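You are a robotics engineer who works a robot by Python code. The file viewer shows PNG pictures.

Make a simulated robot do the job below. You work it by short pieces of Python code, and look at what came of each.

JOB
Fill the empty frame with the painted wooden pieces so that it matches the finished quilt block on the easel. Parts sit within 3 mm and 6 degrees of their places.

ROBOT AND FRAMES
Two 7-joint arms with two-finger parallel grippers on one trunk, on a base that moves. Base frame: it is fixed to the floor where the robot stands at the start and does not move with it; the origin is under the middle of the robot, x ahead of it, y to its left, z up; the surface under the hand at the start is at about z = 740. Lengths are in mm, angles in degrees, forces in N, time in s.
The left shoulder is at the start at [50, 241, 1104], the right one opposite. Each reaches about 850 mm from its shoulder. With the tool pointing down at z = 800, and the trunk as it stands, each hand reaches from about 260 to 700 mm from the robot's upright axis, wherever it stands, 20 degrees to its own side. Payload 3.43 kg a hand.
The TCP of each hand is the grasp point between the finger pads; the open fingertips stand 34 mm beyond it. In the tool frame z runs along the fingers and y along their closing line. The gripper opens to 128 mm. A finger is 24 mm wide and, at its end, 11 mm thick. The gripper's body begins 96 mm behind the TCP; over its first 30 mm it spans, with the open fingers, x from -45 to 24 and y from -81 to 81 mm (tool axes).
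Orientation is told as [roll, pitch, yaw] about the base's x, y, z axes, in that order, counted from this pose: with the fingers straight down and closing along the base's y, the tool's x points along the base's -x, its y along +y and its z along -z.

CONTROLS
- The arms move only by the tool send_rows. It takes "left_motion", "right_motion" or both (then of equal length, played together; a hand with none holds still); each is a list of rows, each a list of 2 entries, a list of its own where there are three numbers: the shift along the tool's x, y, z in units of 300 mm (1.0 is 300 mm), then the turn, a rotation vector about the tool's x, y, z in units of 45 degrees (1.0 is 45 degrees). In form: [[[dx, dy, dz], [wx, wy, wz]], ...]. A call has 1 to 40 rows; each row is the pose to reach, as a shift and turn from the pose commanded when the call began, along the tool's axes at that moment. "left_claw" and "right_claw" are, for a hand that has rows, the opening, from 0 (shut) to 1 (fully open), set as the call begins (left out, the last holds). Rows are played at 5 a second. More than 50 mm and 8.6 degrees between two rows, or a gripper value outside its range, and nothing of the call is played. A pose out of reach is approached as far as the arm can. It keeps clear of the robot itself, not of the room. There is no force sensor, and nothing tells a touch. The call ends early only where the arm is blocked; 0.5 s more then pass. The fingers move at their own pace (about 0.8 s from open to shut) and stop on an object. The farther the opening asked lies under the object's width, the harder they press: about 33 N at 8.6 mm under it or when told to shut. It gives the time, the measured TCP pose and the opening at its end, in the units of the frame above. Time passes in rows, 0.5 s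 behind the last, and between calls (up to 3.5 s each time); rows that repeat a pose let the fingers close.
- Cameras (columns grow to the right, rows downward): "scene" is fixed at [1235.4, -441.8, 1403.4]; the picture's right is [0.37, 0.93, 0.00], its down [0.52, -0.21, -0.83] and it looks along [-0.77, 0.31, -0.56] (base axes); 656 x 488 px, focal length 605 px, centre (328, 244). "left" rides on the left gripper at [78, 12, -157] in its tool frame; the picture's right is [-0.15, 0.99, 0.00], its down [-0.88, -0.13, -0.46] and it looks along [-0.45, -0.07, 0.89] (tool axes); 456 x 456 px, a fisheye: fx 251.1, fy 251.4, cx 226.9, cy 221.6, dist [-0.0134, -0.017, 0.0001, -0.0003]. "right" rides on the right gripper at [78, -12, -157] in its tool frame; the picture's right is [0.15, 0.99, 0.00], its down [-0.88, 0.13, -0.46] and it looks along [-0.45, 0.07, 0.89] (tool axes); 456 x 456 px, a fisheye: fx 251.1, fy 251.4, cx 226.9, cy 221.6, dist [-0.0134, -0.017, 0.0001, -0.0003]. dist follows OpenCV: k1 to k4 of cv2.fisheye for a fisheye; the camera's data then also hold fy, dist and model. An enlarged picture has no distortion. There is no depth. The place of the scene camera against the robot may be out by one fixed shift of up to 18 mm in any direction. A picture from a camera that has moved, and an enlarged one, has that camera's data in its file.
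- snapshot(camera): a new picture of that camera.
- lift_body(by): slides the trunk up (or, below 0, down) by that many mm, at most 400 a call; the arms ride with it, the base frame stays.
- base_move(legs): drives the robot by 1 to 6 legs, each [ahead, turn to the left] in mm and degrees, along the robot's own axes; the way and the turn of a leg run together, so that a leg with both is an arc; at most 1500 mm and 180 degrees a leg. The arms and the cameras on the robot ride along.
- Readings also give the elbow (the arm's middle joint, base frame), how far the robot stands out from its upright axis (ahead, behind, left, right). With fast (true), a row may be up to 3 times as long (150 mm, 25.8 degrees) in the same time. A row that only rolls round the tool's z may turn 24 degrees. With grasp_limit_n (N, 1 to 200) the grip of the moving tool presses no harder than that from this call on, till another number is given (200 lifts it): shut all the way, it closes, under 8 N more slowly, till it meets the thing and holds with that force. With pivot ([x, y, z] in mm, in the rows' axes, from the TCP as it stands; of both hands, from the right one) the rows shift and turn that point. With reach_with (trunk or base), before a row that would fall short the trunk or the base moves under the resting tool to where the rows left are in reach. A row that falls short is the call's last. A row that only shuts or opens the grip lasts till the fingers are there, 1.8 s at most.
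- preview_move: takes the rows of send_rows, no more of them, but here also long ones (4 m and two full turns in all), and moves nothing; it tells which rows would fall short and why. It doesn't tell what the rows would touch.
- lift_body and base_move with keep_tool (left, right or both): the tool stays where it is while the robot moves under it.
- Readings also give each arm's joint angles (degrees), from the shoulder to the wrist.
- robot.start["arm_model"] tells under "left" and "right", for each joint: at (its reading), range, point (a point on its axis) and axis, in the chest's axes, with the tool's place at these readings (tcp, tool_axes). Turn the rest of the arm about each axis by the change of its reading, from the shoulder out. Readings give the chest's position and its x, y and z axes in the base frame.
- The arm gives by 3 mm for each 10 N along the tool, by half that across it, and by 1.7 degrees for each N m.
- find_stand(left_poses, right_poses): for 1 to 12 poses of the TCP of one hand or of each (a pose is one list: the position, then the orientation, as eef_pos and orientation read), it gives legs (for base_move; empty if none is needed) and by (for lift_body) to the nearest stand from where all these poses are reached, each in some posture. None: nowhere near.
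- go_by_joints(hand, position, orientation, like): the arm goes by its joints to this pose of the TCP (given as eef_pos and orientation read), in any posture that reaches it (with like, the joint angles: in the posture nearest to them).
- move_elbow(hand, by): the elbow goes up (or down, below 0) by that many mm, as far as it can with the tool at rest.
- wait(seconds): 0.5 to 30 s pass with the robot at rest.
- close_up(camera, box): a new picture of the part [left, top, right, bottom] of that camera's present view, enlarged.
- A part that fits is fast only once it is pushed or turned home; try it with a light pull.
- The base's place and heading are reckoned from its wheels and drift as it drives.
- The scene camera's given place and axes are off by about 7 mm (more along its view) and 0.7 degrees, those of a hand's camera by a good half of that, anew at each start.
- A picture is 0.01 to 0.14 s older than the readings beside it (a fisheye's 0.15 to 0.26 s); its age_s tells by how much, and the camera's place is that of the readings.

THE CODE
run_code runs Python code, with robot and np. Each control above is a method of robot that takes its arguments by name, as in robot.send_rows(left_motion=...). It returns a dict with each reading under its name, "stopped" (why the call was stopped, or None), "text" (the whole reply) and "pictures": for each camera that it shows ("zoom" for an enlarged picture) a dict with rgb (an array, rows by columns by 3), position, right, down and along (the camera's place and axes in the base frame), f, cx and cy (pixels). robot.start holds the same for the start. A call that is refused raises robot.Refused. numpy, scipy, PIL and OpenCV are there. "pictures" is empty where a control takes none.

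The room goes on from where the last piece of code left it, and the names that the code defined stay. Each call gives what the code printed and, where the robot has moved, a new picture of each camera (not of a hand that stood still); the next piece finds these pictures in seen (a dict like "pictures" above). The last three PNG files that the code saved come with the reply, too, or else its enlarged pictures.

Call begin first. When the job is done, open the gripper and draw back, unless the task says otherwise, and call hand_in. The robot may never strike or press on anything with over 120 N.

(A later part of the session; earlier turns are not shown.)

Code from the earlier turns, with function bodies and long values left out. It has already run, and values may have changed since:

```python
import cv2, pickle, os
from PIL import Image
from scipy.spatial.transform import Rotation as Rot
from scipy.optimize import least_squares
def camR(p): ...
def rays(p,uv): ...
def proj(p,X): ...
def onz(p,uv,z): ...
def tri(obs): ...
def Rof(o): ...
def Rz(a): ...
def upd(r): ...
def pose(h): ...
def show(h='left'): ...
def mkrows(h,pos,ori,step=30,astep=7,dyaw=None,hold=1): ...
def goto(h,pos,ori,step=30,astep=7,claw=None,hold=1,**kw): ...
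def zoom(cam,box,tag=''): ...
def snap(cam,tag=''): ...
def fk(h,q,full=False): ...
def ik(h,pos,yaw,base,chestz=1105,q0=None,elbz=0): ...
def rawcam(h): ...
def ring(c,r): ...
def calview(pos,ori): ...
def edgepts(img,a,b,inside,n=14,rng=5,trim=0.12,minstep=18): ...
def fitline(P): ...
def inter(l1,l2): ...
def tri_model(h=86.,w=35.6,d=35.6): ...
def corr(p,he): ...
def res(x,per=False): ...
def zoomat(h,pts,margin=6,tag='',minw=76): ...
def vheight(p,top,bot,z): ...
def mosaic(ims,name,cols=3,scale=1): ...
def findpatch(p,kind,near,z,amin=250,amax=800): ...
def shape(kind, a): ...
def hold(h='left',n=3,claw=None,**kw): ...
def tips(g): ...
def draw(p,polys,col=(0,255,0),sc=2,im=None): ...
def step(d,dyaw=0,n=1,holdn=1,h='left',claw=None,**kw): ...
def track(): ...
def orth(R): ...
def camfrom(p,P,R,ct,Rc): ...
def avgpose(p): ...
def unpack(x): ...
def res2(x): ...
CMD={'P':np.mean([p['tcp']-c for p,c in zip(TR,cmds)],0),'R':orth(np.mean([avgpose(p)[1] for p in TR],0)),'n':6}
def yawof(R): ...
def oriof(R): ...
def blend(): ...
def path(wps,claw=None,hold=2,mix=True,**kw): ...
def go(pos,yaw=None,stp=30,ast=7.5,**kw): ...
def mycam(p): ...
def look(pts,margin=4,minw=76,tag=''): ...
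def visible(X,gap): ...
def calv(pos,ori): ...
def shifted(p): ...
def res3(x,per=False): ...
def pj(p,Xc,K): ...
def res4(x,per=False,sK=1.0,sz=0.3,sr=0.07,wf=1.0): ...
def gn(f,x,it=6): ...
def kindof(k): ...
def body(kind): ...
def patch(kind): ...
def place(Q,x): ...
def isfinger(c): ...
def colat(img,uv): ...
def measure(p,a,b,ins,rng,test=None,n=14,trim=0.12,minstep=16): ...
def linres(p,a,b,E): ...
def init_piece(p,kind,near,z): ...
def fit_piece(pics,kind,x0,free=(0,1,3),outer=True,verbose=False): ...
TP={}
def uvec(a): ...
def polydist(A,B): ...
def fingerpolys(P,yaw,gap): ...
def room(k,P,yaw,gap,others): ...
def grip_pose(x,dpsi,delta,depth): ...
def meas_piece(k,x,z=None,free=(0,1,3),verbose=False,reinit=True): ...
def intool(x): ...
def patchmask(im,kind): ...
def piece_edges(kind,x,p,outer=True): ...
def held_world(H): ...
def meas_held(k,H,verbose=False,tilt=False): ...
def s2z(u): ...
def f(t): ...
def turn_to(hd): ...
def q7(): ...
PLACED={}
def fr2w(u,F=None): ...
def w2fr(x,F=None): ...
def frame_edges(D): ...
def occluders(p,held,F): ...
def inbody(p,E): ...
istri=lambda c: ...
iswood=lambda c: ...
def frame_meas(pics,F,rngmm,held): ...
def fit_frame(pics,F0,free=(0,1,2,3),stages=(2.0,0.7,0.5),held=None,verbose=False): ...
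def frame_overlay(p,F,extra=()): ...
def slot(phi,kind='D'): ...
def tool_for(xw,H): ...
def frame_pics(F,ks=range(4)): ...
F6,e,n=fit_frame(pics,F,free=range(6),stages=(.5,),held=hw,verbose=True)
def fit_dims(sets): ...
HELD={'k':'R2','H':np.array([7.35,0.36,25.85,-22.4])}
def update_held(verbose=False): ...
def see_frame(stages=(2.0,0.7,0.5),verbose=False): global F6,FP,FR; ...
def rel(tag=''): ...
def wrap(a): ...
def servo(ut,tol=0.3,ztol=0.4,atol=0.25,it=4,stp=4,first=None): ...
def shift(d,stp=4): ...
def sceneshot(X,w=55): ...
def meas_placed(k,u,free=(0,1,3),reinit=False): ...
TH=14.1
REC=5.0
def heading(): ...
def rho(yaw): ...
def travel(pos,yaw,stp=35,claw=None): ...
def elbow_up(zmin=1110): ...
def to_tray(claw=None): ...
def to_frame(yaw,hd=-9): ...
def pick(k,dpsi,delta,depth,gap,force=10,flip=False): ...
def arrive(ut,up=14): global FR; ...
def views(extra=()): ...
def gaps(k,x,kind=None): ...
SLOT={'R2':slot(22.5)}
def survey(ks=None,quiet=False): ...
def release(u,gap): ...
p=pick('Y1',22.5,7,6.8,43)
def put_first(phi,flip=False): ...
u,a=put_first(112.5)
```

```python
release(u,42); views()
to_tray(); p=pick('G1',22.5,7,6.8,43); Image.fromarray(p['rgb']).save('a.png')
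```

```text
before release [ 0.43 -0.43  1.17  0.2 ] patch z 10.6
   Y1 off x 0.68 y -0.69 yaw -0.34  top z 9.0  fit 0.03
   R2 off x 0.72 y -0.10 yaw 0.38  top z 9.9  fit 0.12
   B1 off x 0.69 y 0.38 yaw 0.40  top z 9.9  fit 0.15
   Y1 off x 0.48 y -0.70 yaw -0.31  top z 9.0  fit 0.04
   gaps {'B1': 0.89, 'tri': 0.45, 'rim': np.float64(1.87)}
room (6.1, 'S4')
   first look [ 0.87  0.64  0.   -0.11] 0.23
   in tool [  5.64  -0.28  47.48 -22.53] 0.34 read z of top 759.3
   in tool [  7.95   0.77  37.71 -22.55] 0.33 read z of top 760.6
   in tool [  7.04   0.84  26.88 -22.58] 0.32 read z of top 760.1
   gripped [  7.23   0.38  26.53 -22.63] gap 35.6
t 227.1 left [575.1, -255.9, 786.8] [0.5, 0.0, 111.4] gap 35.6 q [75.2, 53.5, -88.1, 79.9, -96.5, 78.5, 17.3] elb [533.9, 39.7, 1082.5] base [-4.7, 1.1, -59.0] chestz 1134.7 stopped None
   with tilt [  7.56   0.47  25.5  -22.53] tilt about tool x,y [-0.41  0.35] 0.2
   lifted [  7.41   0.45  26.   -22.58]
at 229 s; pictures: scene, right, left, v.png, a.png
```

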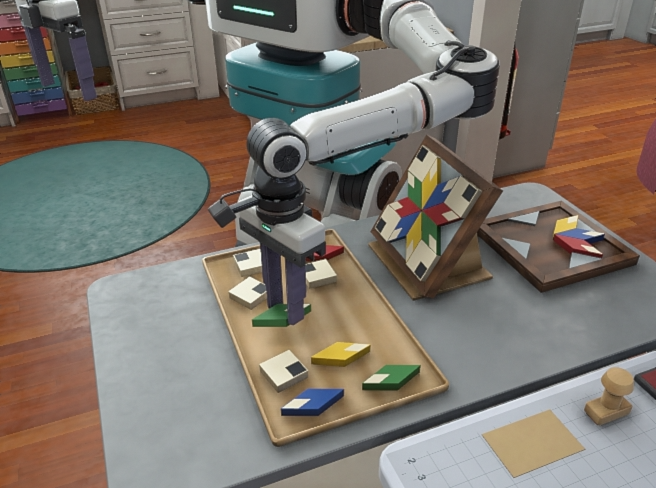

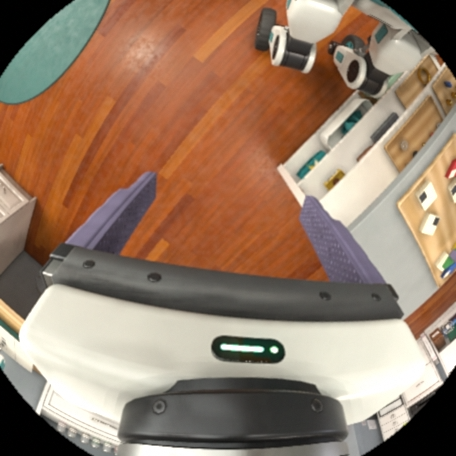

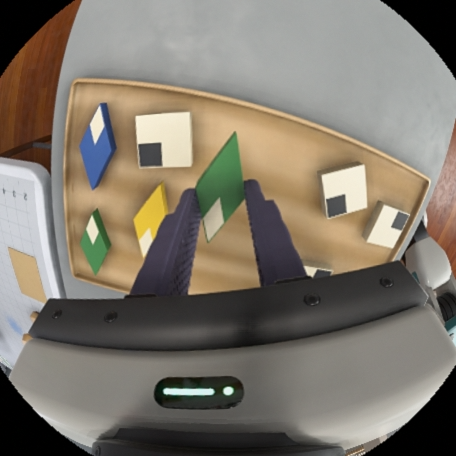

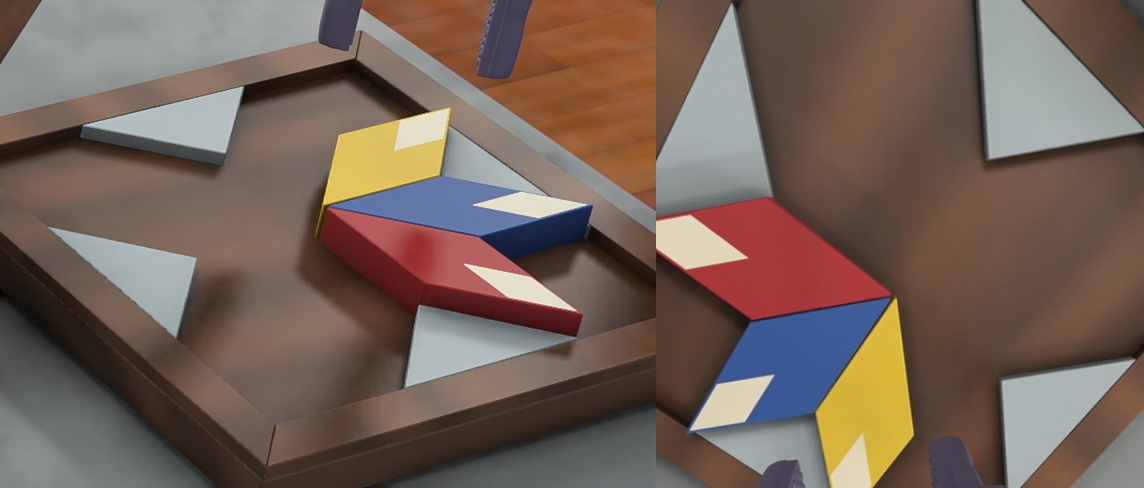

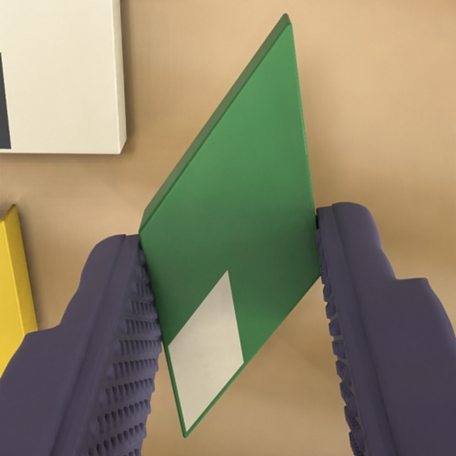

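```python
def settle(ut,ok,a=None,it=7,gain=0.75):
    """small corrections toward ut until ok(pose) holds"""
    for i in range(it+1):
        if a is None: a=rel()[0]
        d=ut-a; d[3]=wrap(d[3]); print('   err',-d,gaps(HELD['k'],a),'zf %.1f'%HELD['zfree'])
        if ok(a,d): return a,True
        if i==it: return a,False
        big=np.linalg.norm(d[:3])>2
        shift(d*(0.9 if big else gain),1.5); a=None
def put_second(phi,flip=False):
    u=slot(phi); e1=phi-22.5; off=np.r_[2.5*uvec(e1+90),0]; k=HELD['k']
    to_frame(phi+22.5+180*flip)
    a=arrive(u+off,up=17)
    a=servo(u+off+[0,0,8,0],tol=1.3,ztol=1.2,it=2,first=a)
    ut=u+np.r_[0.35*uvec(e1-90),0]+[0,0,7,0]
    a,ok=settle(ut,lambda a,d:gaps(k,a)['tri']>0.5 and gaps(k,a)['rim']>0.7 and np.hypot(*d[:2])<0.9 and abs(d[2])<1,a); assert ok
    z0=HELD['zfree']; shift(np.array([0,0,-(a[2]-u[2]-3.0),0]),stp=1.2); a=rel()[0]; print('   in',a-u,gaps(k,a),HELD['H'],HELD['zfree'])
    assert a[2]-u[2]<4.2 and abs(HELD['zfree']-z0)<0.6
    a,ok=settle(u+[0,0,0.9,0],lambda a,d:np.hypot(*d[:2])<0.5 and abs(d[2])<0.7,a,it=4)
    return u,a
u,a=put_second(157.5); views()
```

```text
frame [522.25 304.79 762.88   0.2 ] moved [-0.52  3.7   0.73 -0.12] 0.19/194
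t 236.6 left [469.7, 319.5, 821.9] [-0.1, -0.3, -179.9] gap 35.6 q [73.5, 70.3, -83.8, 104.2, -97.6, 82.5, 41.5] elb [234.9, 502.0, 1101.9] base [2.9, -0.7, -7.1] chestz 1134.7 stopped None
   hover err [ 2.14 -0.73  6.41 -0.34]
   err [-0.05  0.99  8.89  0.2 ] | H [  7.11   0.42  26.53 -22.66] zf 25.81 | fit 0.00/0 tilt [-0.   -0.09]
   err [-1.1   0.63  0.72  0.18] | H [  7.11   0.42  26.53 -22.67] zf 25.77 | fit 0.19/158 tilt [ 0.03 -0.08]
   err [-3.11 -1.39  1.72  0.18] {'Y1': 3.08, 'tri': -2.42, 'rim': np.float64(-1.66)} zf 25.8
   err [-0.32 -0.44  0.15 -0.34] {'Y1': 0.8, 'tri': 0.29, 'rim': np.float64(1.29)} zf 25.8
   err [-0.03  0.35  0.16 -0.35] {'Y1': 0.04, 'tri': 1.06, 'rim': np.float64(1.58)} zf 25.8
   in [ 0.74 -0.    2.92  0.19] {'Y1': -0.24, 'tri': 0.91, 'rim': np.float64(1.94)} [  7.11   0.42  26.53 -22.65] 25.7712908080234
   err [ 0.74 -0.    2.02  0.19] {'Y1': -0.24, 'tri': 0.91, 'rim': np.float64(1.94)} zf 25.8
   err [-0.31 -0.3   0.77 -0.31] {'Y1': 1.05, 'tri': 0.05, 'rim': np.float64(1.05)} zf 25.7
   err [-0.3   0.46 -0.35  0.19] {'Y1': 0.12, 'tri': 0.5, 'rim': np.float64(0.9)} zf 25.8
   err [-0.08  0.74 -0.36  0.23] {'Y1': -0.26, 'tri': 0.82, 'rim': np.float64(1.1)} zf 25.8
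   err [ 0.49 -0.72 -0.42 -0.3 ] {'Y1': 0.77, 'tri': 0.32, 'rim': np.float64(1.84)} zf 25.8
at 245 s; pictures: scene, right, left, v.png
```

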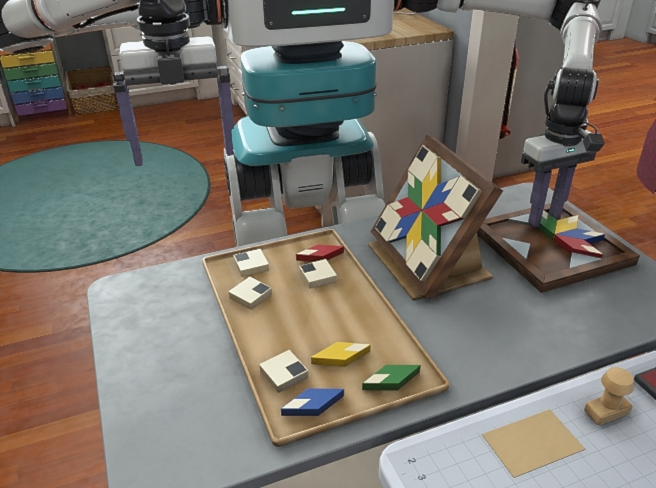

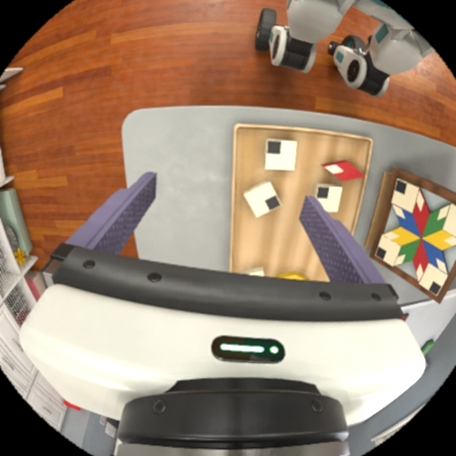

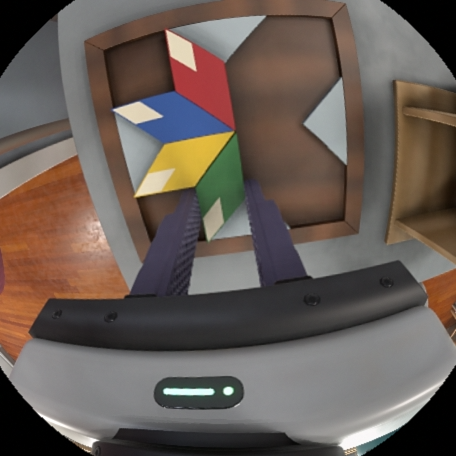

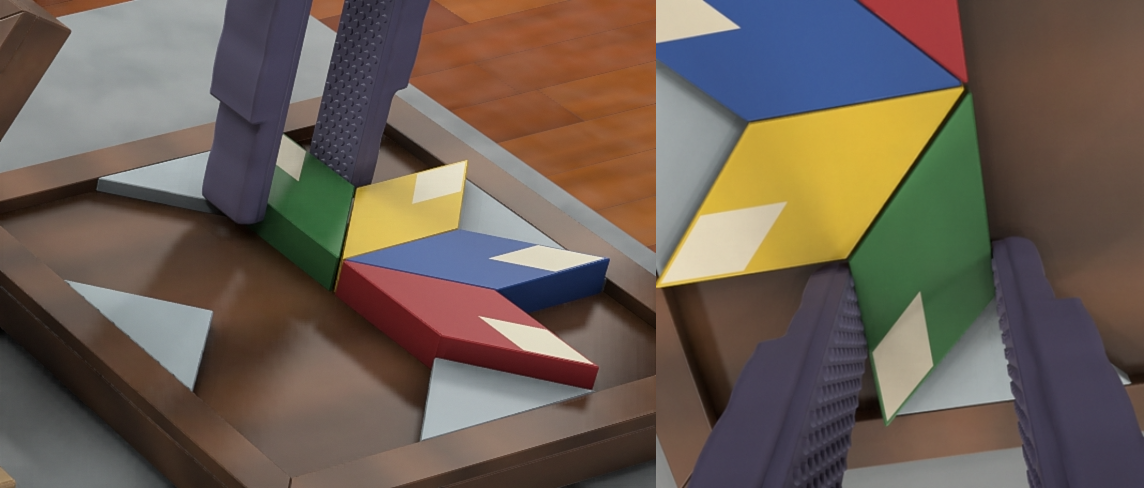

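```python
for i in range(3):
    along=(a-u)[:2]@uvec(135)[:2]
    if along>-0.35: break
    shift(np.r_[0.45*uvec(135),0],1); a=rel()[0]; print(a-u,gaps('G1',a))
release(u,42); views()
```

```text
[-0.46 -0.17  1.44 -0.26] {'Y1': 1.01, 'tri': 0.05, 'rim': np.float64(0.88)}
   before release [-0.46 -0.17  1.44 -0.26] patch z 10.9
   G1 off x -0.32 y 0.09 yaw 0.19  top z 9.3  fit 0.05
   R2 off x 0.63 y 0.05 yaw 0.44  top z 9.8  fit 0.11
   B1 off x 0.97 y 0.51 yaw 0.38  top z 9.8  fit 0.10
   Y1 off x 0.89 y -0.10 yaw 0.41  top z 8.8  fit 0.06
   G1 off x -0.28 y 0.11 yaw 0.20  top z 9.5  fit 0.07
   gaps {'Y1': 1.42, 'tri': 0.25, 'rim': np.float64(0.92)}
at 248 s; pictures: scene, left, v.png
```

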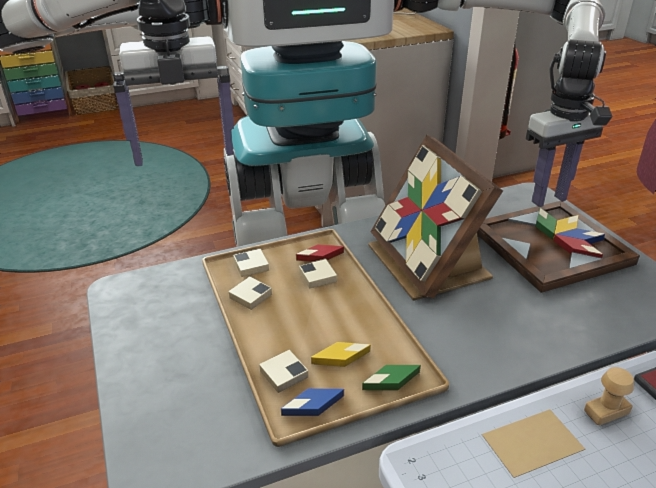

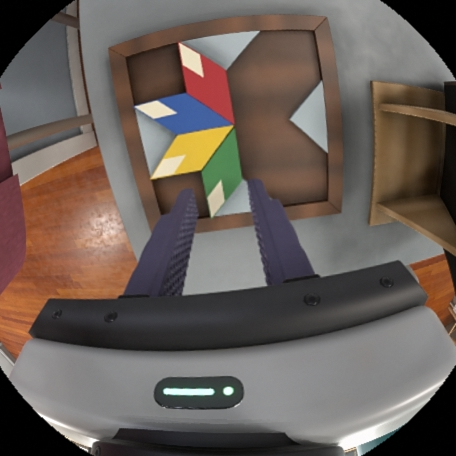

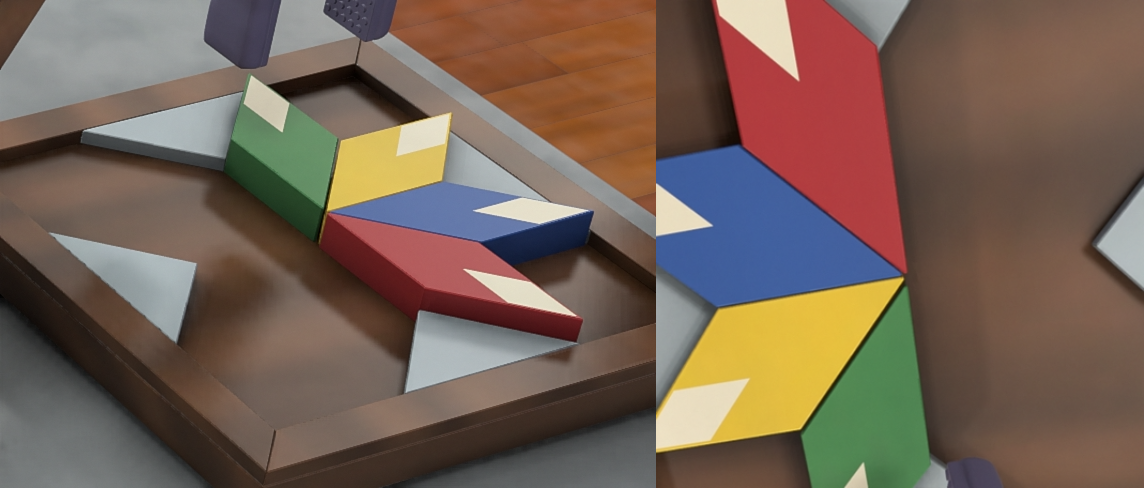

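```python
to_tray(); p=pick('S2',135,0,3.5,59)
go(CMD['P']+[50,-30,0],-12)
H,e,p=meas_held('S2',HELD['H'],tilt=True,verbose=True); print(H,e)
QS=sceneshot(held_world(HELD['H']))
Image.fromarray(cv2.resize(QS['rgb'][120:400,150:500],None,fx=3,fy=3,interpolation=cv2.INTER_CUBIC)).save('b.png'); Image.fromarray(p['rgb']).save('a.png')
```

```text
!! off the command [-2.8  3.7  3.2] [ 0.   -0.1  -0.06]
room (25.7, 'R1')
   first look [-0.39  1.01  0.    0.04] 0.14
   in tool [  -0.68    1.56   48.55 -134.8 ] 0.25 read z of top 759.2
   in tool [  -0.11   -0.26   37.15 -135.  ] 0.43 read z of top 759.0
   in tool [   1.03    0.34   30.18 -135.19] 0.44 read z of top 759.5
   gripped [   0.87    0.42   29.89 -135.12] gap 50.9
t 264.7 left [442.5, -149.9, 789.8] [0.2, 0.1, -0.4] gap 50.9 q [66.6, 72.1, -86.1, 123.1, -106.2, 78.7, -67.8] elb [537.0, 125.4, 1092.4] base [3.3, 2.7, -60.2] chestz 1133.1 stopped None
   with tilt [   0.95    0.45   29.73 -135.04] tilt about tool x,y [0.06 0.01] 0.51
   lifted [   0.95    0.45   29.74 -135.02]
    p:14:-0.22 p:14:-0.47 p:14:-0.30 p:14:-0.20 o0:8:0.96 o1:14:0.10 o2:13:0.78
    p:14:-0.09 p:14:-0.32 p:14:-0.16 p:14:-0.14 o0:5:1.62 o1:14:0.28 o2:13:0.34
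   with tilt [   0.83    0.38   30.01 -135.35] tilt about tool x,y [ 0.98 -0.31] 0.49
[   0.94    0.44   29.73 -135.11] 0.4988090962925854
at 267 s; pictures: scene, right, left, b.png, a.png
```

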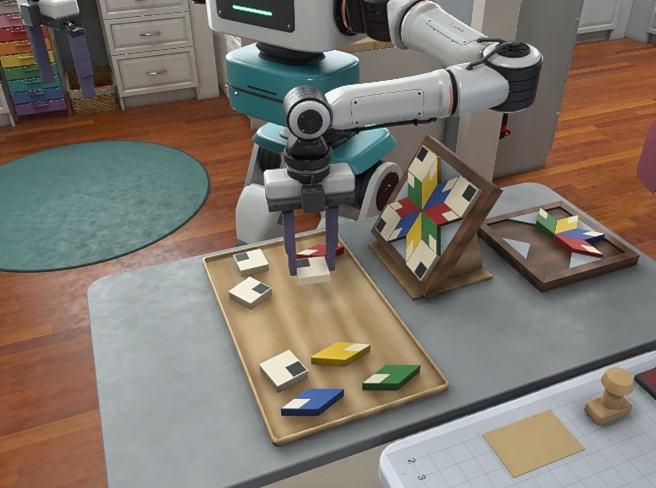

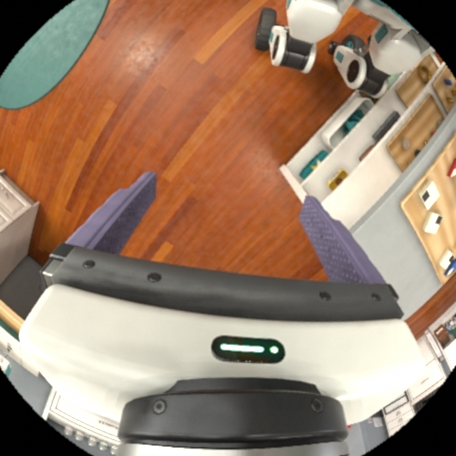

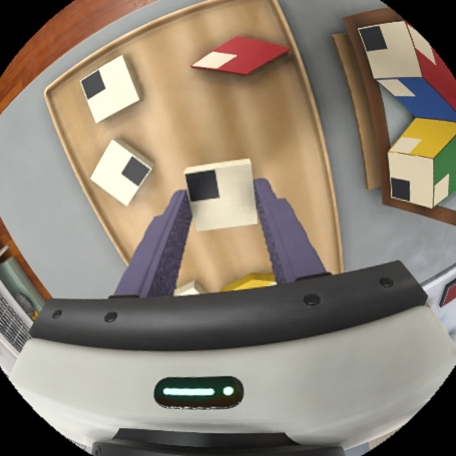

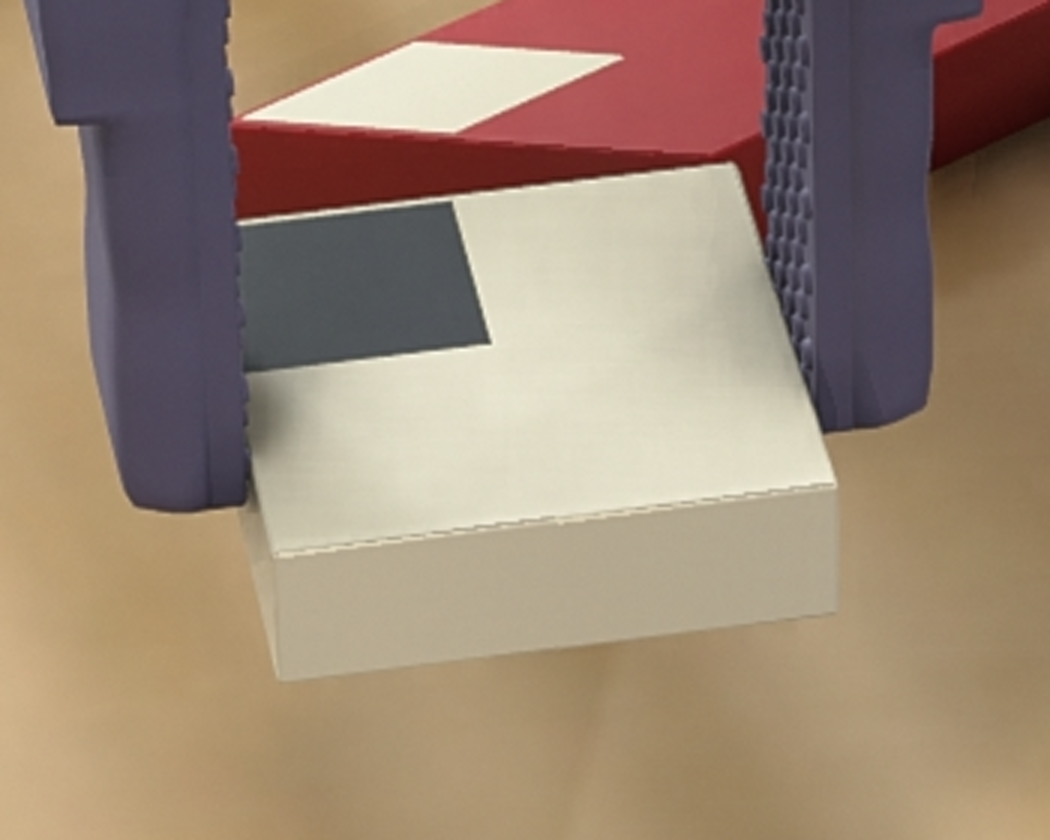

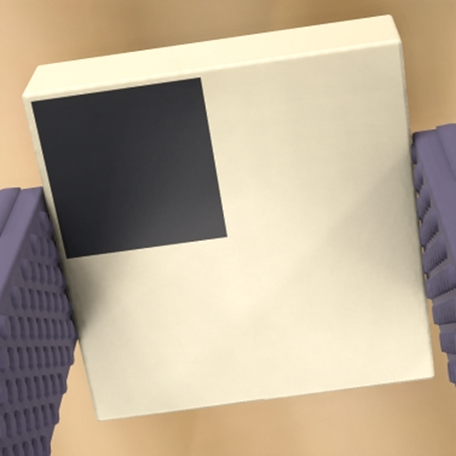

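```python
def s2z(u): return (np.array(u,float)+0.5)/3-0.5+[150,120]
xw=held_world(H); Bw=place(body('S'),xw); Pw=place(patch('S'),xw)
ob=[(Bw[1],(275,553)),(Bw[2],(836,484)),(Bw[3],(736,163)),(Pw[2],(491,344)),(Pw[3],(454,203))]
def T_(X,t): return (X-xw[:3])@Rot.from_rotvec(t[3:6],degrees=True).as_matrix().T+xw[:3]+t[:3]
def f(t): return np.concatenate([(proj(QS,T_(X,t))[0]-s2z(u)) for X,u in ob]+[t[:3]/30,t[3:6]/2]+[proj(QS,T_(Bw[1]-[0,0,t[6]],t))[0]-s2z((279,681)),proj(QS,T_(Bw[2]-[0,0,t[6]],t))[0]-s2z((837,612))])
s=least_squares(f,np.r_[np.zeros(6),14]); t=s.x; print(t,s.fun)
for sg,u_ in ((1,(824,433)),(-1,(246,504))):
    s=least_squares(lambda v:proj(QS,T_(CMD['P']+CMD['R']@np.array([-12,v[0],v[1]]),t))[0]-s2z(u_),[sg*25,34.]); print('tip y,z',s.x,'overlap',s.x[1]-H[2])
P,psi=tool_for(np.array([540,-205,TP['S3'][2]+0.5,-135.]),HELD['H'])
go(P+[0,0,20],psi,stp=20); go(P+[0,0,5],psi,stp=5,mix=False); update_held(); b=held_world(HELD['H']); print('read bottom above tray',pose('left')[0][2]-HELD['H'][2]-759.4)
hold(claw=57/128,n=4); HELD['k']=None
y,e,p=meas_piece('S2',b-[0,0,4,0],free=(0,1,2,3)); print('shift on release',y-b,e); TP['S2']=np.r_[y[:2],759.2,y[3]]
go(CMD['P']+[0,0,40],stp=10)
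```

```text
[-4.13 10.5   2.66  0.54 -0.51  0.5  14.56] [-0.49 -0.24 -0.09  0.07 -0.21 -0.06  0.55  0.55 -0.19 -0.29 -0.14  0.35  0.09  0.27 -0.25  0.25  0.3  -0.1   0.13  0.08]
tip y,z [27.27 33.46] overlap 3.732591246165267
tip y,z [-26.05  33.55] overlap 3.818723561282642
read bottom above tray 6.112574610919751
shift on release [ 0.05  0.23 -6.06 -0.14] 0.39973336959308625
at 273 s; pictures: scene, left, 685_zoom.png, 687_zoom.png
```

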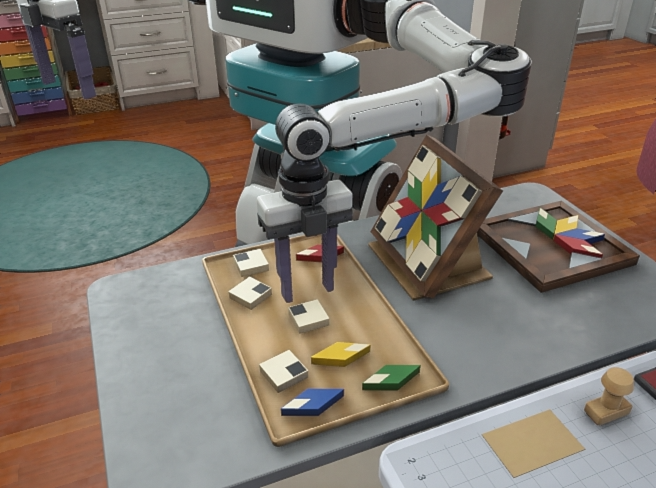

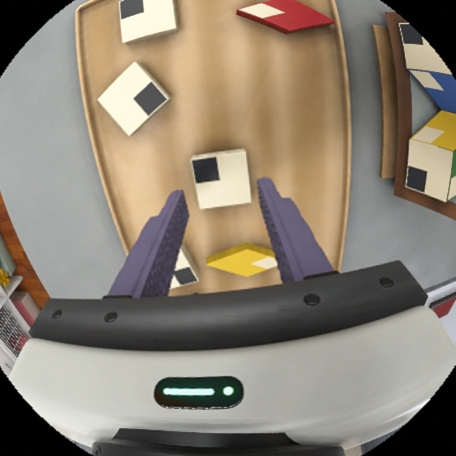

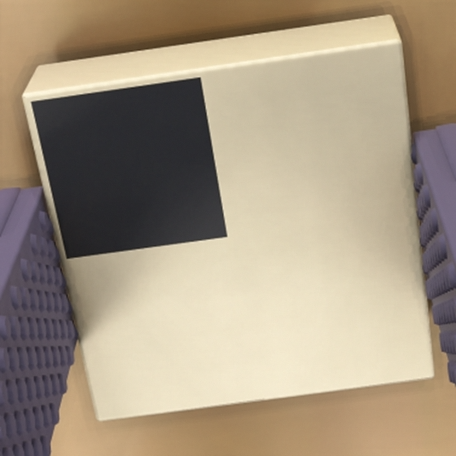

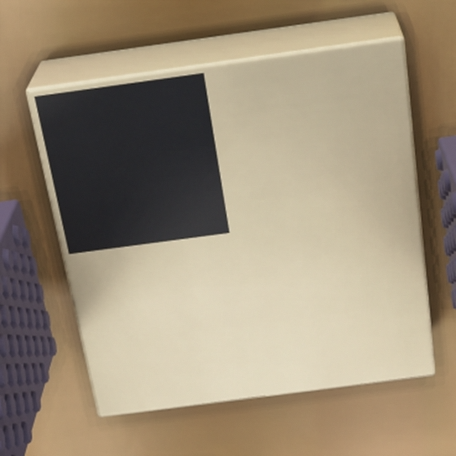

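```python
p=pick('R1',22.5,7,6.5,43); Image.fromarray(p['rgb']).save('a.png')
def put_first(phi,flip=False):
    u=slot(phi); off=np.r_[2.5*uvec(phi+95),0]; k=HELD['k']
    to_frame(phi+22.5+180*flip)
    a=arrive(u+off,up=17)
    a=servo(u+off+[0,0,8,0],tol=1.2,ztol=1.2,it=2,first=a); g=gaps(k,a); print('   ',g); assert min(g.values())>1.0
    shift(np.array([0,0,-(a[2]-u[2]-1.8),0]),stp=2); a=rel()[0]; print('   ',a-u,gaps(k,a),HELD['zfree']); assert a[2]-u[2]<3.3
    ut=u+np.r_[0.25*uvec(phi+22.5),0]+[0,0,0.9,0]
    a,ok=settle(ut,lambda a,d:np.hypot(*d[:2])<0.45 and abs(d[2])<0.8,a,it=5,gain=0.65)
    return u,a
u,a=put_first(202.5); views()
```

```text
room (72.5, 'S1')
   first look [0.26 0.5  0.   0.19] 0.12
   in tool [  6.11  -0.08  47.97 -22.31] 0.16 read z of top 760.1
   in tool [  6.39   1.92  37.44 -22.83] 0.17 read z of top 759.1
   in tool [  7.22   0.12  28.25 -22.32] 0.14 read z of top 758.0
   in tool [  6.96  -0.01  27.48 -22.36]
   gripped [  7.05   0.24  27.41 -22.57] gap 36.0
t 282.7 left [386.9, -129.4, 786.3] [-0.2, 0.0, -74.7] gap 36.0 q [64.2, 71.4, -87.3, 133.4, -111.0, 79.8, -130.8] elb [536.2, 126.0, 1081.1] base [3.3, 2.7, -60.2] chestz 1130.5 stopped None
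   with tilt [  7.4    0.34  26.44 -22.59] tilt about tool x,y [-0.42  0.47] 0.21
   lifted [  7.24   0.33  27.02 -22.66]
   frame [523.44 301.7  762.21  -0.16] moved [ 3.   -1.41 -0.64 -0.55] 0.13/209
t 300.0 left [474.1, 275.2, 822.5] [-0.1, 0.0, -135.0] gap 36.0 q [65.8, 65.6, -73.6, 106.0, -101.0, 87.4, 92.7] elb [257.1, 482.8, 1075.4] base [2.4, -1.7, -8.4] chestz 1130.5 stopped None
   hover err [ 0.11 -0.46  6.42 -0.07]
   err [ 0.78  0.71 10.07 -0.01] | H [  7.06   0.23  27.41 -22.5 ] zf 27.44 | fit 0.00/0 tilt [-0.04 -0.24]
   err [ 0.09 -0.22 -0.71 -0.03] | H [  7.06   0.24  27.41 -22.5 ] zf 27.43 | fit 0.24/171 tilt [ 0.02 -0.23]
    {'G1': 3.3, 'tri': 3.11, 'rim': np.float64(2.49)}
    [   1.06   -2.59    1.79 -360.04] {'G1': 3.45, 'tri': 3.08, 'rim': np.float64(2.31)} 27.381890294112157
   err [ 1.24 -2.42  0.89 -0.04] {'G1': 3.45, 'tri': 3.08, 'rim': np.float64(2.31)} zf 27.4
   err [-0.1  -0.36  0.43 -0.05] {'G1': 1.39, 'tri': 0.68, 'rim': np.float64(0.97)} zf 27.4
at 304 s; pictures: scene, right, left, a.png, v.png
```

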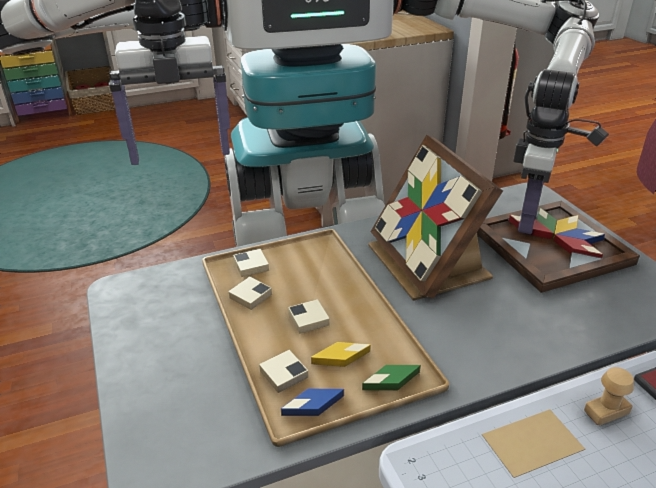

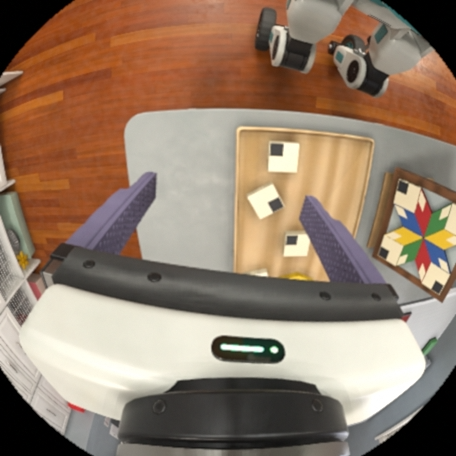

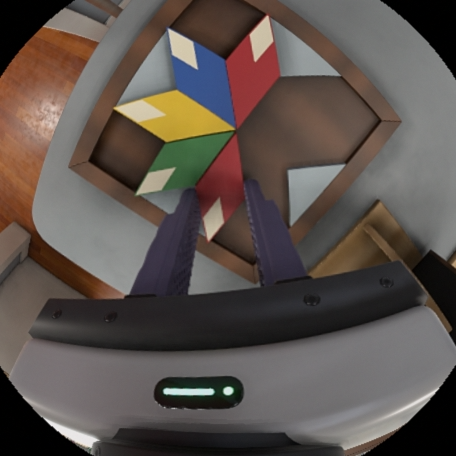

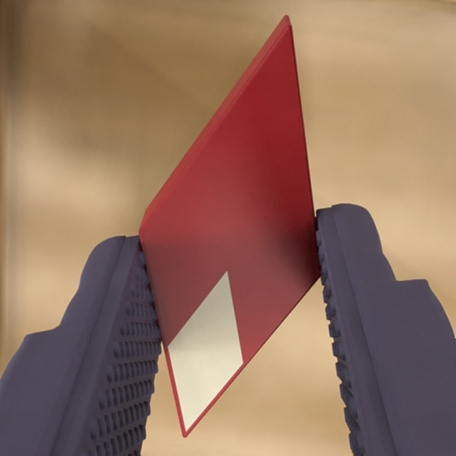

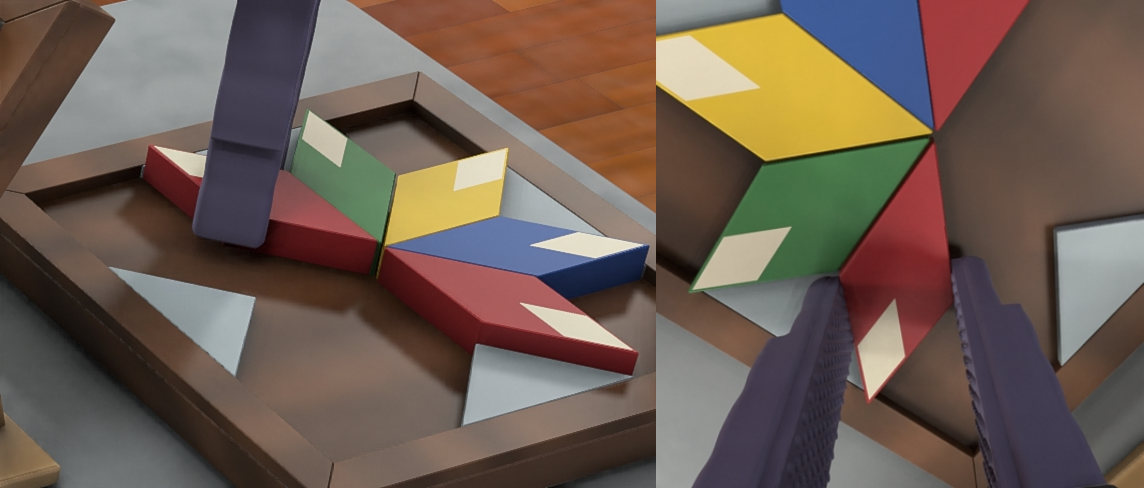

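```python
release(u,42); views()
to_tray(); travel([690,-190,870],67,claw=43/128); show()
p=look(np.array([[690,-120,755],[760,-120,755],[690,-300,755],[760,-300,755]]))
polys=[]
for k,dpsi in (('G2',-22.5),('B2',-22.5)):
    x=TP[k]; psi=x[3]+dpsi; P=x[:3]+7*uvec(psi); P[2]=752.5+34
    polys+=list(fingerpolys(P,psi,43))+[place(body('D'),x)]; print(k,room(k,P,psi,43,TP),np.array(fingerpolys(P,psi,43))[...,0].max())
polys+=[np.array([[xx,-300,752],[xx,-100,752]]) for xx in (740,750)]
Image.fromarray(draw(p,polys)).save('a.png')
```

```text
before release [  -0.28   -0.54    1.33 -360.05] patch z 10.6
   R1 off x -0.33 y -0.47 yaw -0.07  top z 9.4  fit 0.07
   R2 off x 0.62 y 0.05 yaw 0.47  top z 9.9  fit 0.11
   B1 off x 0.95 y 0.50 yaw 0.34  top z 9.5  fit 0.08
   Y1 off x 0.91 y -0.13 yaw 0.40  top z 8.8  fit 0.06
   G1 off x -0.33 y 0.10 yaw 0.17  top z 9.3  fit 0.04
   R1 off x -0.33 y -0.63 yaw -0.04  top z 9.9  fit 0.13
   gaps {'G1': 1.47, 'tri': 0.71, 'rim': np.float64(0.91)}
t 315.6 left [689.6, -186.4, 870.4] [-0.1, 0.1, 67.0] gap 42.7 q [79.7, 61.0, -78.2, 67.3, -95.6, 90.5, -48.3] elb [541.3, 76.0, 1111.0] base [3.1, 1.1, -58.6] chestz 1130.0 stopped None
G2 (24.4, 'Y2') 743.4124257473611
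B2 (8.3, 'S4') 741.5517157123571
at 316 s; pictures: scene, right, left, v.png, a.png
```

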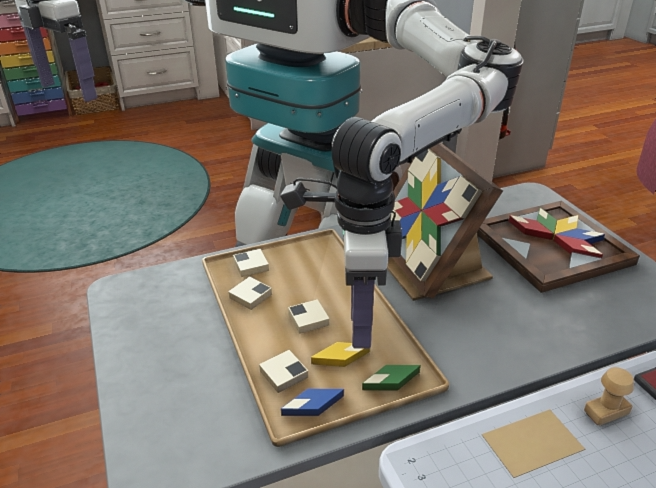

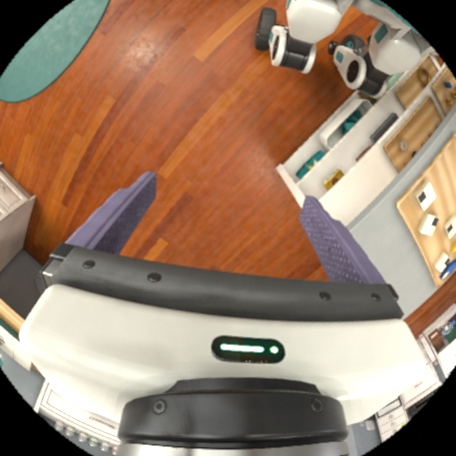

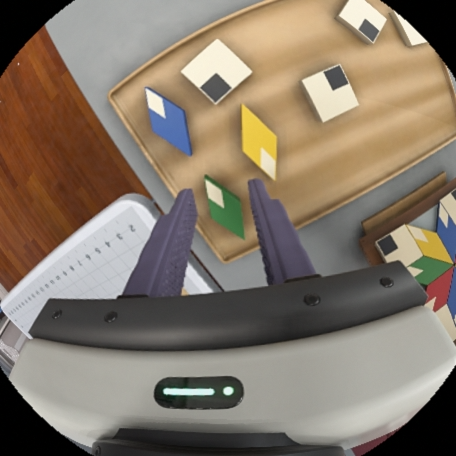

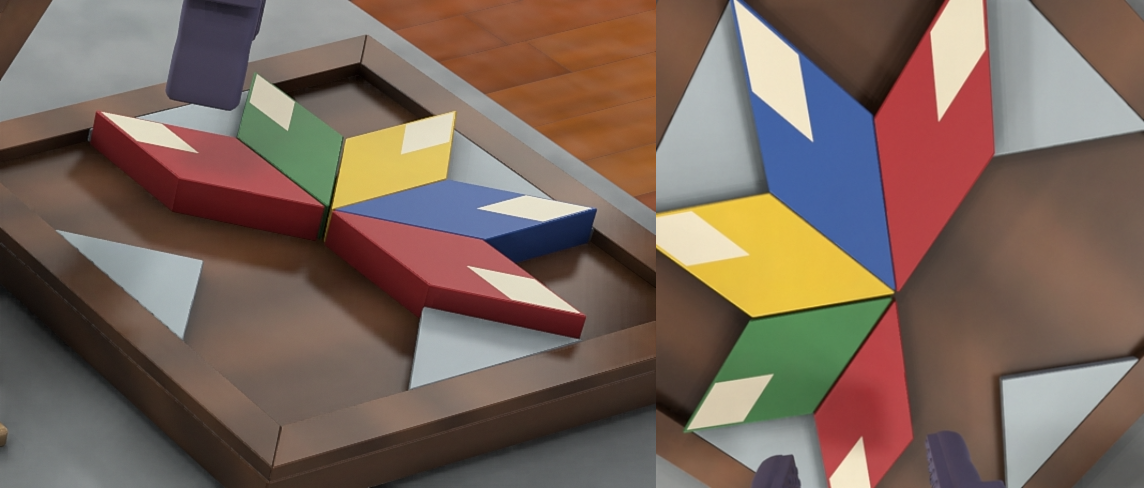

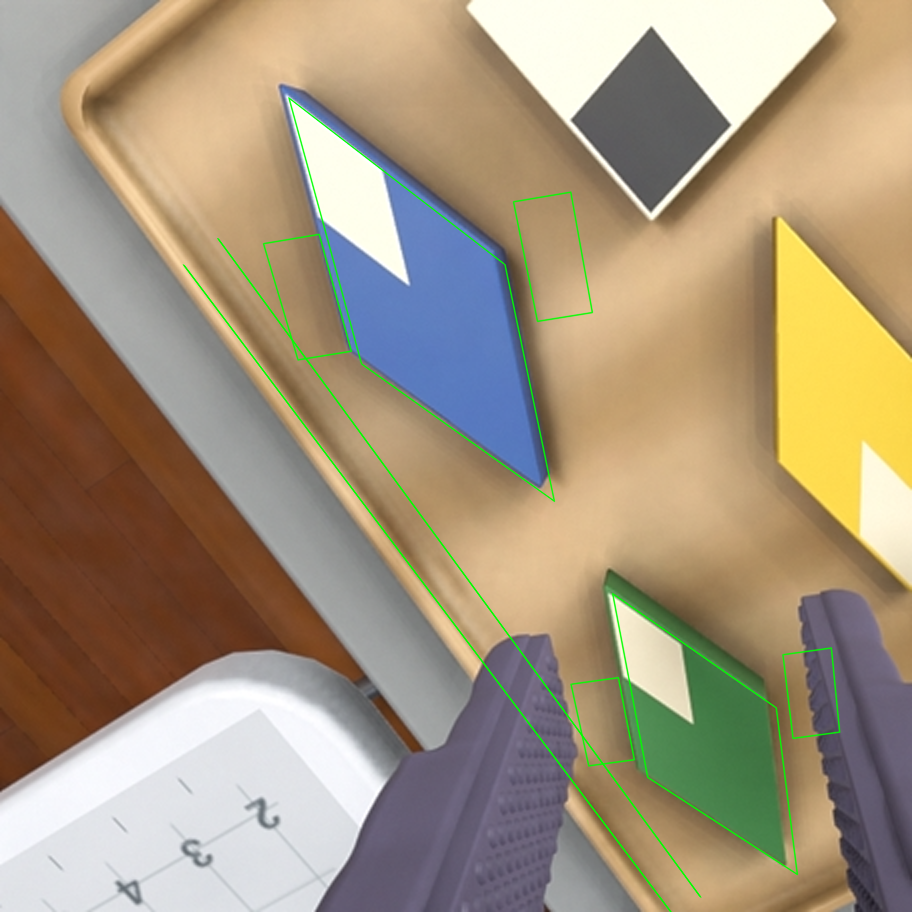

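```python
p=pick('G2',-22.5,7,6.5,43,flip=True); Image.fromarray(p['rgb']).save('a.png')
def put_first(phi,sg=1):
    u=slot(phi); off=np.r_[2.5*uvec(phi+95*sg),0]; k=HELD['k']
    to_frame(phi-HELD['H'][3])
    a=arrive(u+off,up=17)
    a=servo(u+off+[0,0,8,0],tol=1.2,ztol=1.2,it=2,first=a); g=gaps(k,a); print('   ',g); assert min(g.values())>1.0
    shift(np.array([0,0,-(a[2]-u[2]-1.8),0]),stp=2); a=rel()[0]; print('   ',a-u,gaps(k,a),HELD['zfree']); assert a[2]-u[2]<3.3
    ut=u+np.r_[0.25*uvec(phi+22.5*sg),0]+[0,0,0.9,0]
    a,ok=settle(ut,lambda a,d:np.hypot(*d[:2])<0.45 and abs(d[2])<0.8,a,it=5,gain=0.65)
    return u,a
u,a=put_first(337.5,-1); views()
```

```text
room (24.7, 'Y2')
   first look [-0.51 -3.67  0.   -0.41] 0.14
   in tool [  -6.59   -0.72   47.4  -157.52] 0.19 read z of top 759.6
   in tool [  -6.52    0.92   38.63 -157.53] 0.20 read z of top 759.0
   in tool [  -7.55   -0.13   26.61 -157.5 ] 0.20 read z of top 760.6
   in tool [  -6.33   -0.05   27.88 -157.56]
   gripped [  -6.57    0.39   28.11 -157.36] gap 35.6
t 324.0 left [706.7, -152.8, 787.1] [-0.1, -0.3, 66.6] gap 35.6 q [70.1, 62.4, -79.4, 63.2, -95.2, 79.7, -54.2] elb [537.3, 90.9, 1078.0] base [3.1, 1.1, -58.6] chestz 1130.0 stopped None
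   with tilt [  -6.57    0.41   28.   -157.28] tilt about tool x,y [-0.6  -0.19] 0.17
   lifted [  -6.54    0.41   27.98 -157.37]
   frame [521.87 301.07 763.64   0.07] moved [0.45 0.71 0.53 0.07] 0.17/178
t 334.5 left [570.3, 276.5, 825.9] [0.1, 0.3, 135.1] gap 35.6 q [79.2, 52.9, -86.3, 79.9, -95.3, 83.9, -9.5] elb [317.1, 431.8, 1094.2] base [0.0, 0.1, -8.5] chestz 1130.9 stopped None
   hover err [1.42 0.82 8.05 0.19]
   err [-0.66 -0.93  7.98  0.16] | H [  -6.51    0.37   28.11 -157.4 ] zf 28.31 | fit 0.00/0 tilt [-0.   -0.74]
   err [0.6  0.02 0.22 0.16] | H [  -6.51    0.37   28.11 -157.43] zf 28.26 | fit 0.24/103 tilt [ 0.03 -0.72]
    {'R2': 2.77, 'tri': 2.35, 'rim': np.float64(1.76)}
    [  -0.92   -2.39    0.83 -359.99] {'R2': 2.86, 'tri': 2.86, 'rim': np.float64(2.18)} 28.066232172299845
   err [-1.1  -2.21 -0.07  0.01] {'R2': 2.86, 'tri': 2.86, 'rim': np.float64(2.18)} zf 28.1
   err [-1.57  0.09  1.16  0.18] {'R2': 0.67, 'tri': 1.43, 'rim': np.float64(2.59)} zf 28.2
   err [-0.21  0.04  0.92 -0.25] {'R2': 0.4, 'tri': 0.61, 'rim': np.float64(1.37)} zf 28.1
   err [ 0.17 -0.02 -0.1  -0.3 ] {'R2': 0.43, 'tri': 0.38, 'rim': np.float64(1.01)} zf 28.1
at 340 s; pictures: scene, right, left, a.png, v.png
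```

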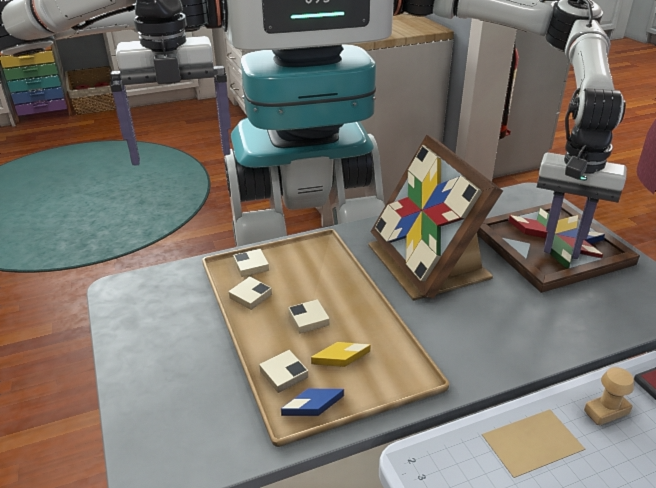

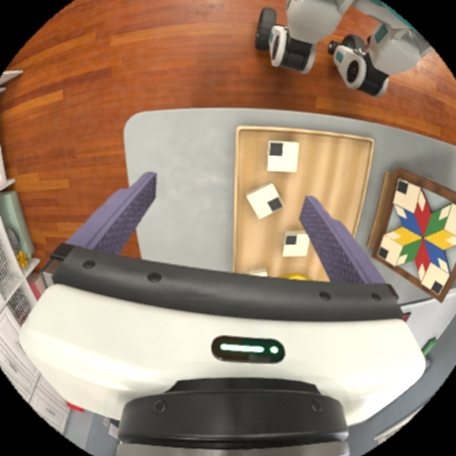

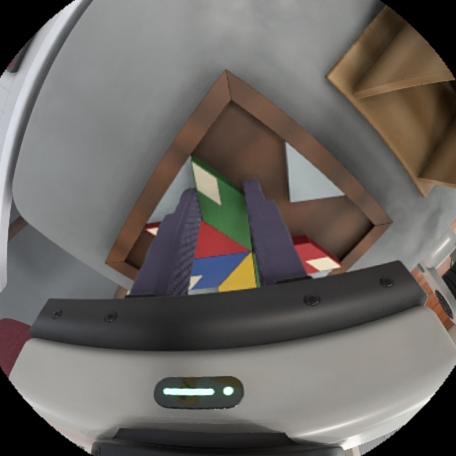

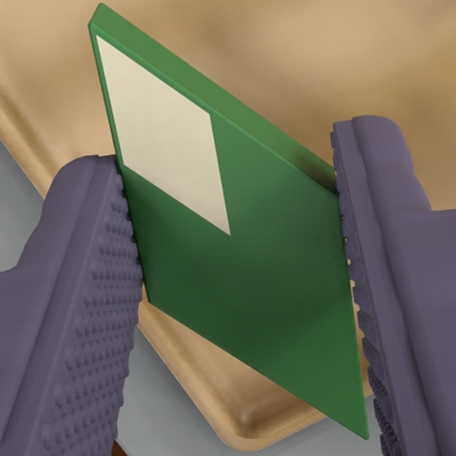

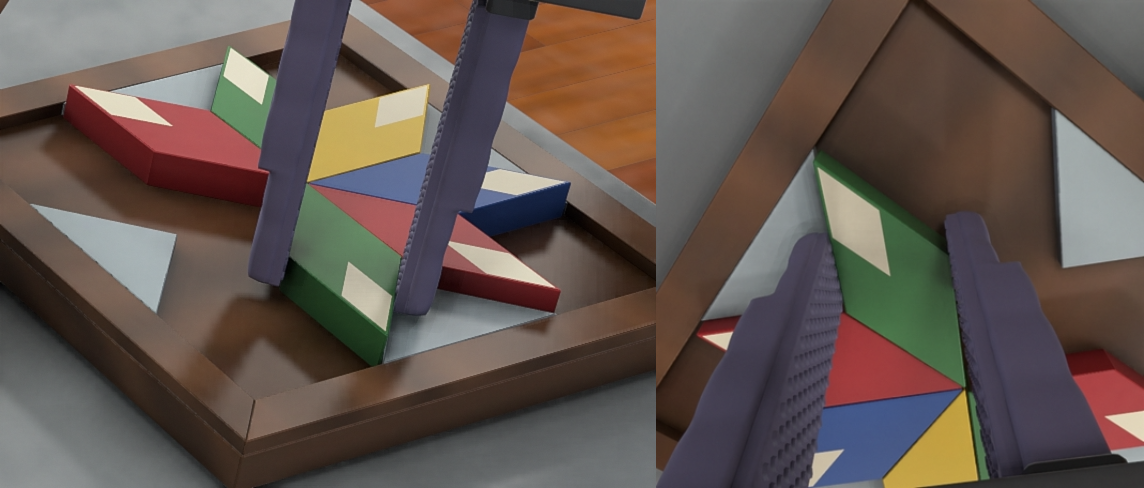

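```python
release(u,42); views()
to_tray(); p=pick('Y2',-22.5,7,6.5,43); Image.fromarray(p['rgb']).save('a.png')
```

```text
before release [   0.34   -0.19    0.8  -360.3 ] patch z 9.8
   G2 off x 0.43 y -0.09 yaw -0.12  top z 9.0  fit 0.03
   R2 off x 0.90 y 0.32 yaw 0.03  top z -863.5  fit 0.02
   B1 off x 0.94 y 0.50 yaw 0.35  top z 9.9  fit 0.07
   Y1 off x 0.60 y 0.20 yaw 0.48  top z 8.8  fit 0.06
    G1 not measured ValueError
   R1 off x -0.82 y -0.14 yaw 0.78  top z 10.3  fit 0.18
   G2 off x 0.25 y 0.14 yaw -0.13  top z 9.7  fit 0.12
   gaps {'R2': 0.82, 'tri': 0.23, 'rim': np.float64(1.05)}
room (38.6, 'B2')
   first look [-0.56  1.37  0.   -0.09] 0.08
   in tool [ 6.23 -2.01 47.75 22.54] 0.09 read z of top 758.4
   in tool [ 7.34  1.83 37.81 22.4 ] 0.14 read z of top 760.0
   in tool [ 7.34 -0.07 27.95 22.38] 0.13 read z of top 758.2
   gripped [ 7.24  0.56 27.88 22.38] gap 35.6
t 357.4 left [642.0, -187.5, 786.2] [0.0, 0.3, 60.6] gap 35.6 q [72.8, 63.8, -85.7, 77.6, -94.9, 77.2, -45.9] elb [543.9, 93.5, 1087.1] base [1.6, -1.3, -59.2] chestz 1135.1 stopped None
   with tilt [ 6.91  0.44 28.93 22.6 ] tilt about tool x,y [-0.79 -0.81] 0.13
   lifted [ 7.16  0.57 28.06 22.32]
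at 359 s; pictures: scene, right, left, v.png, a.png
```

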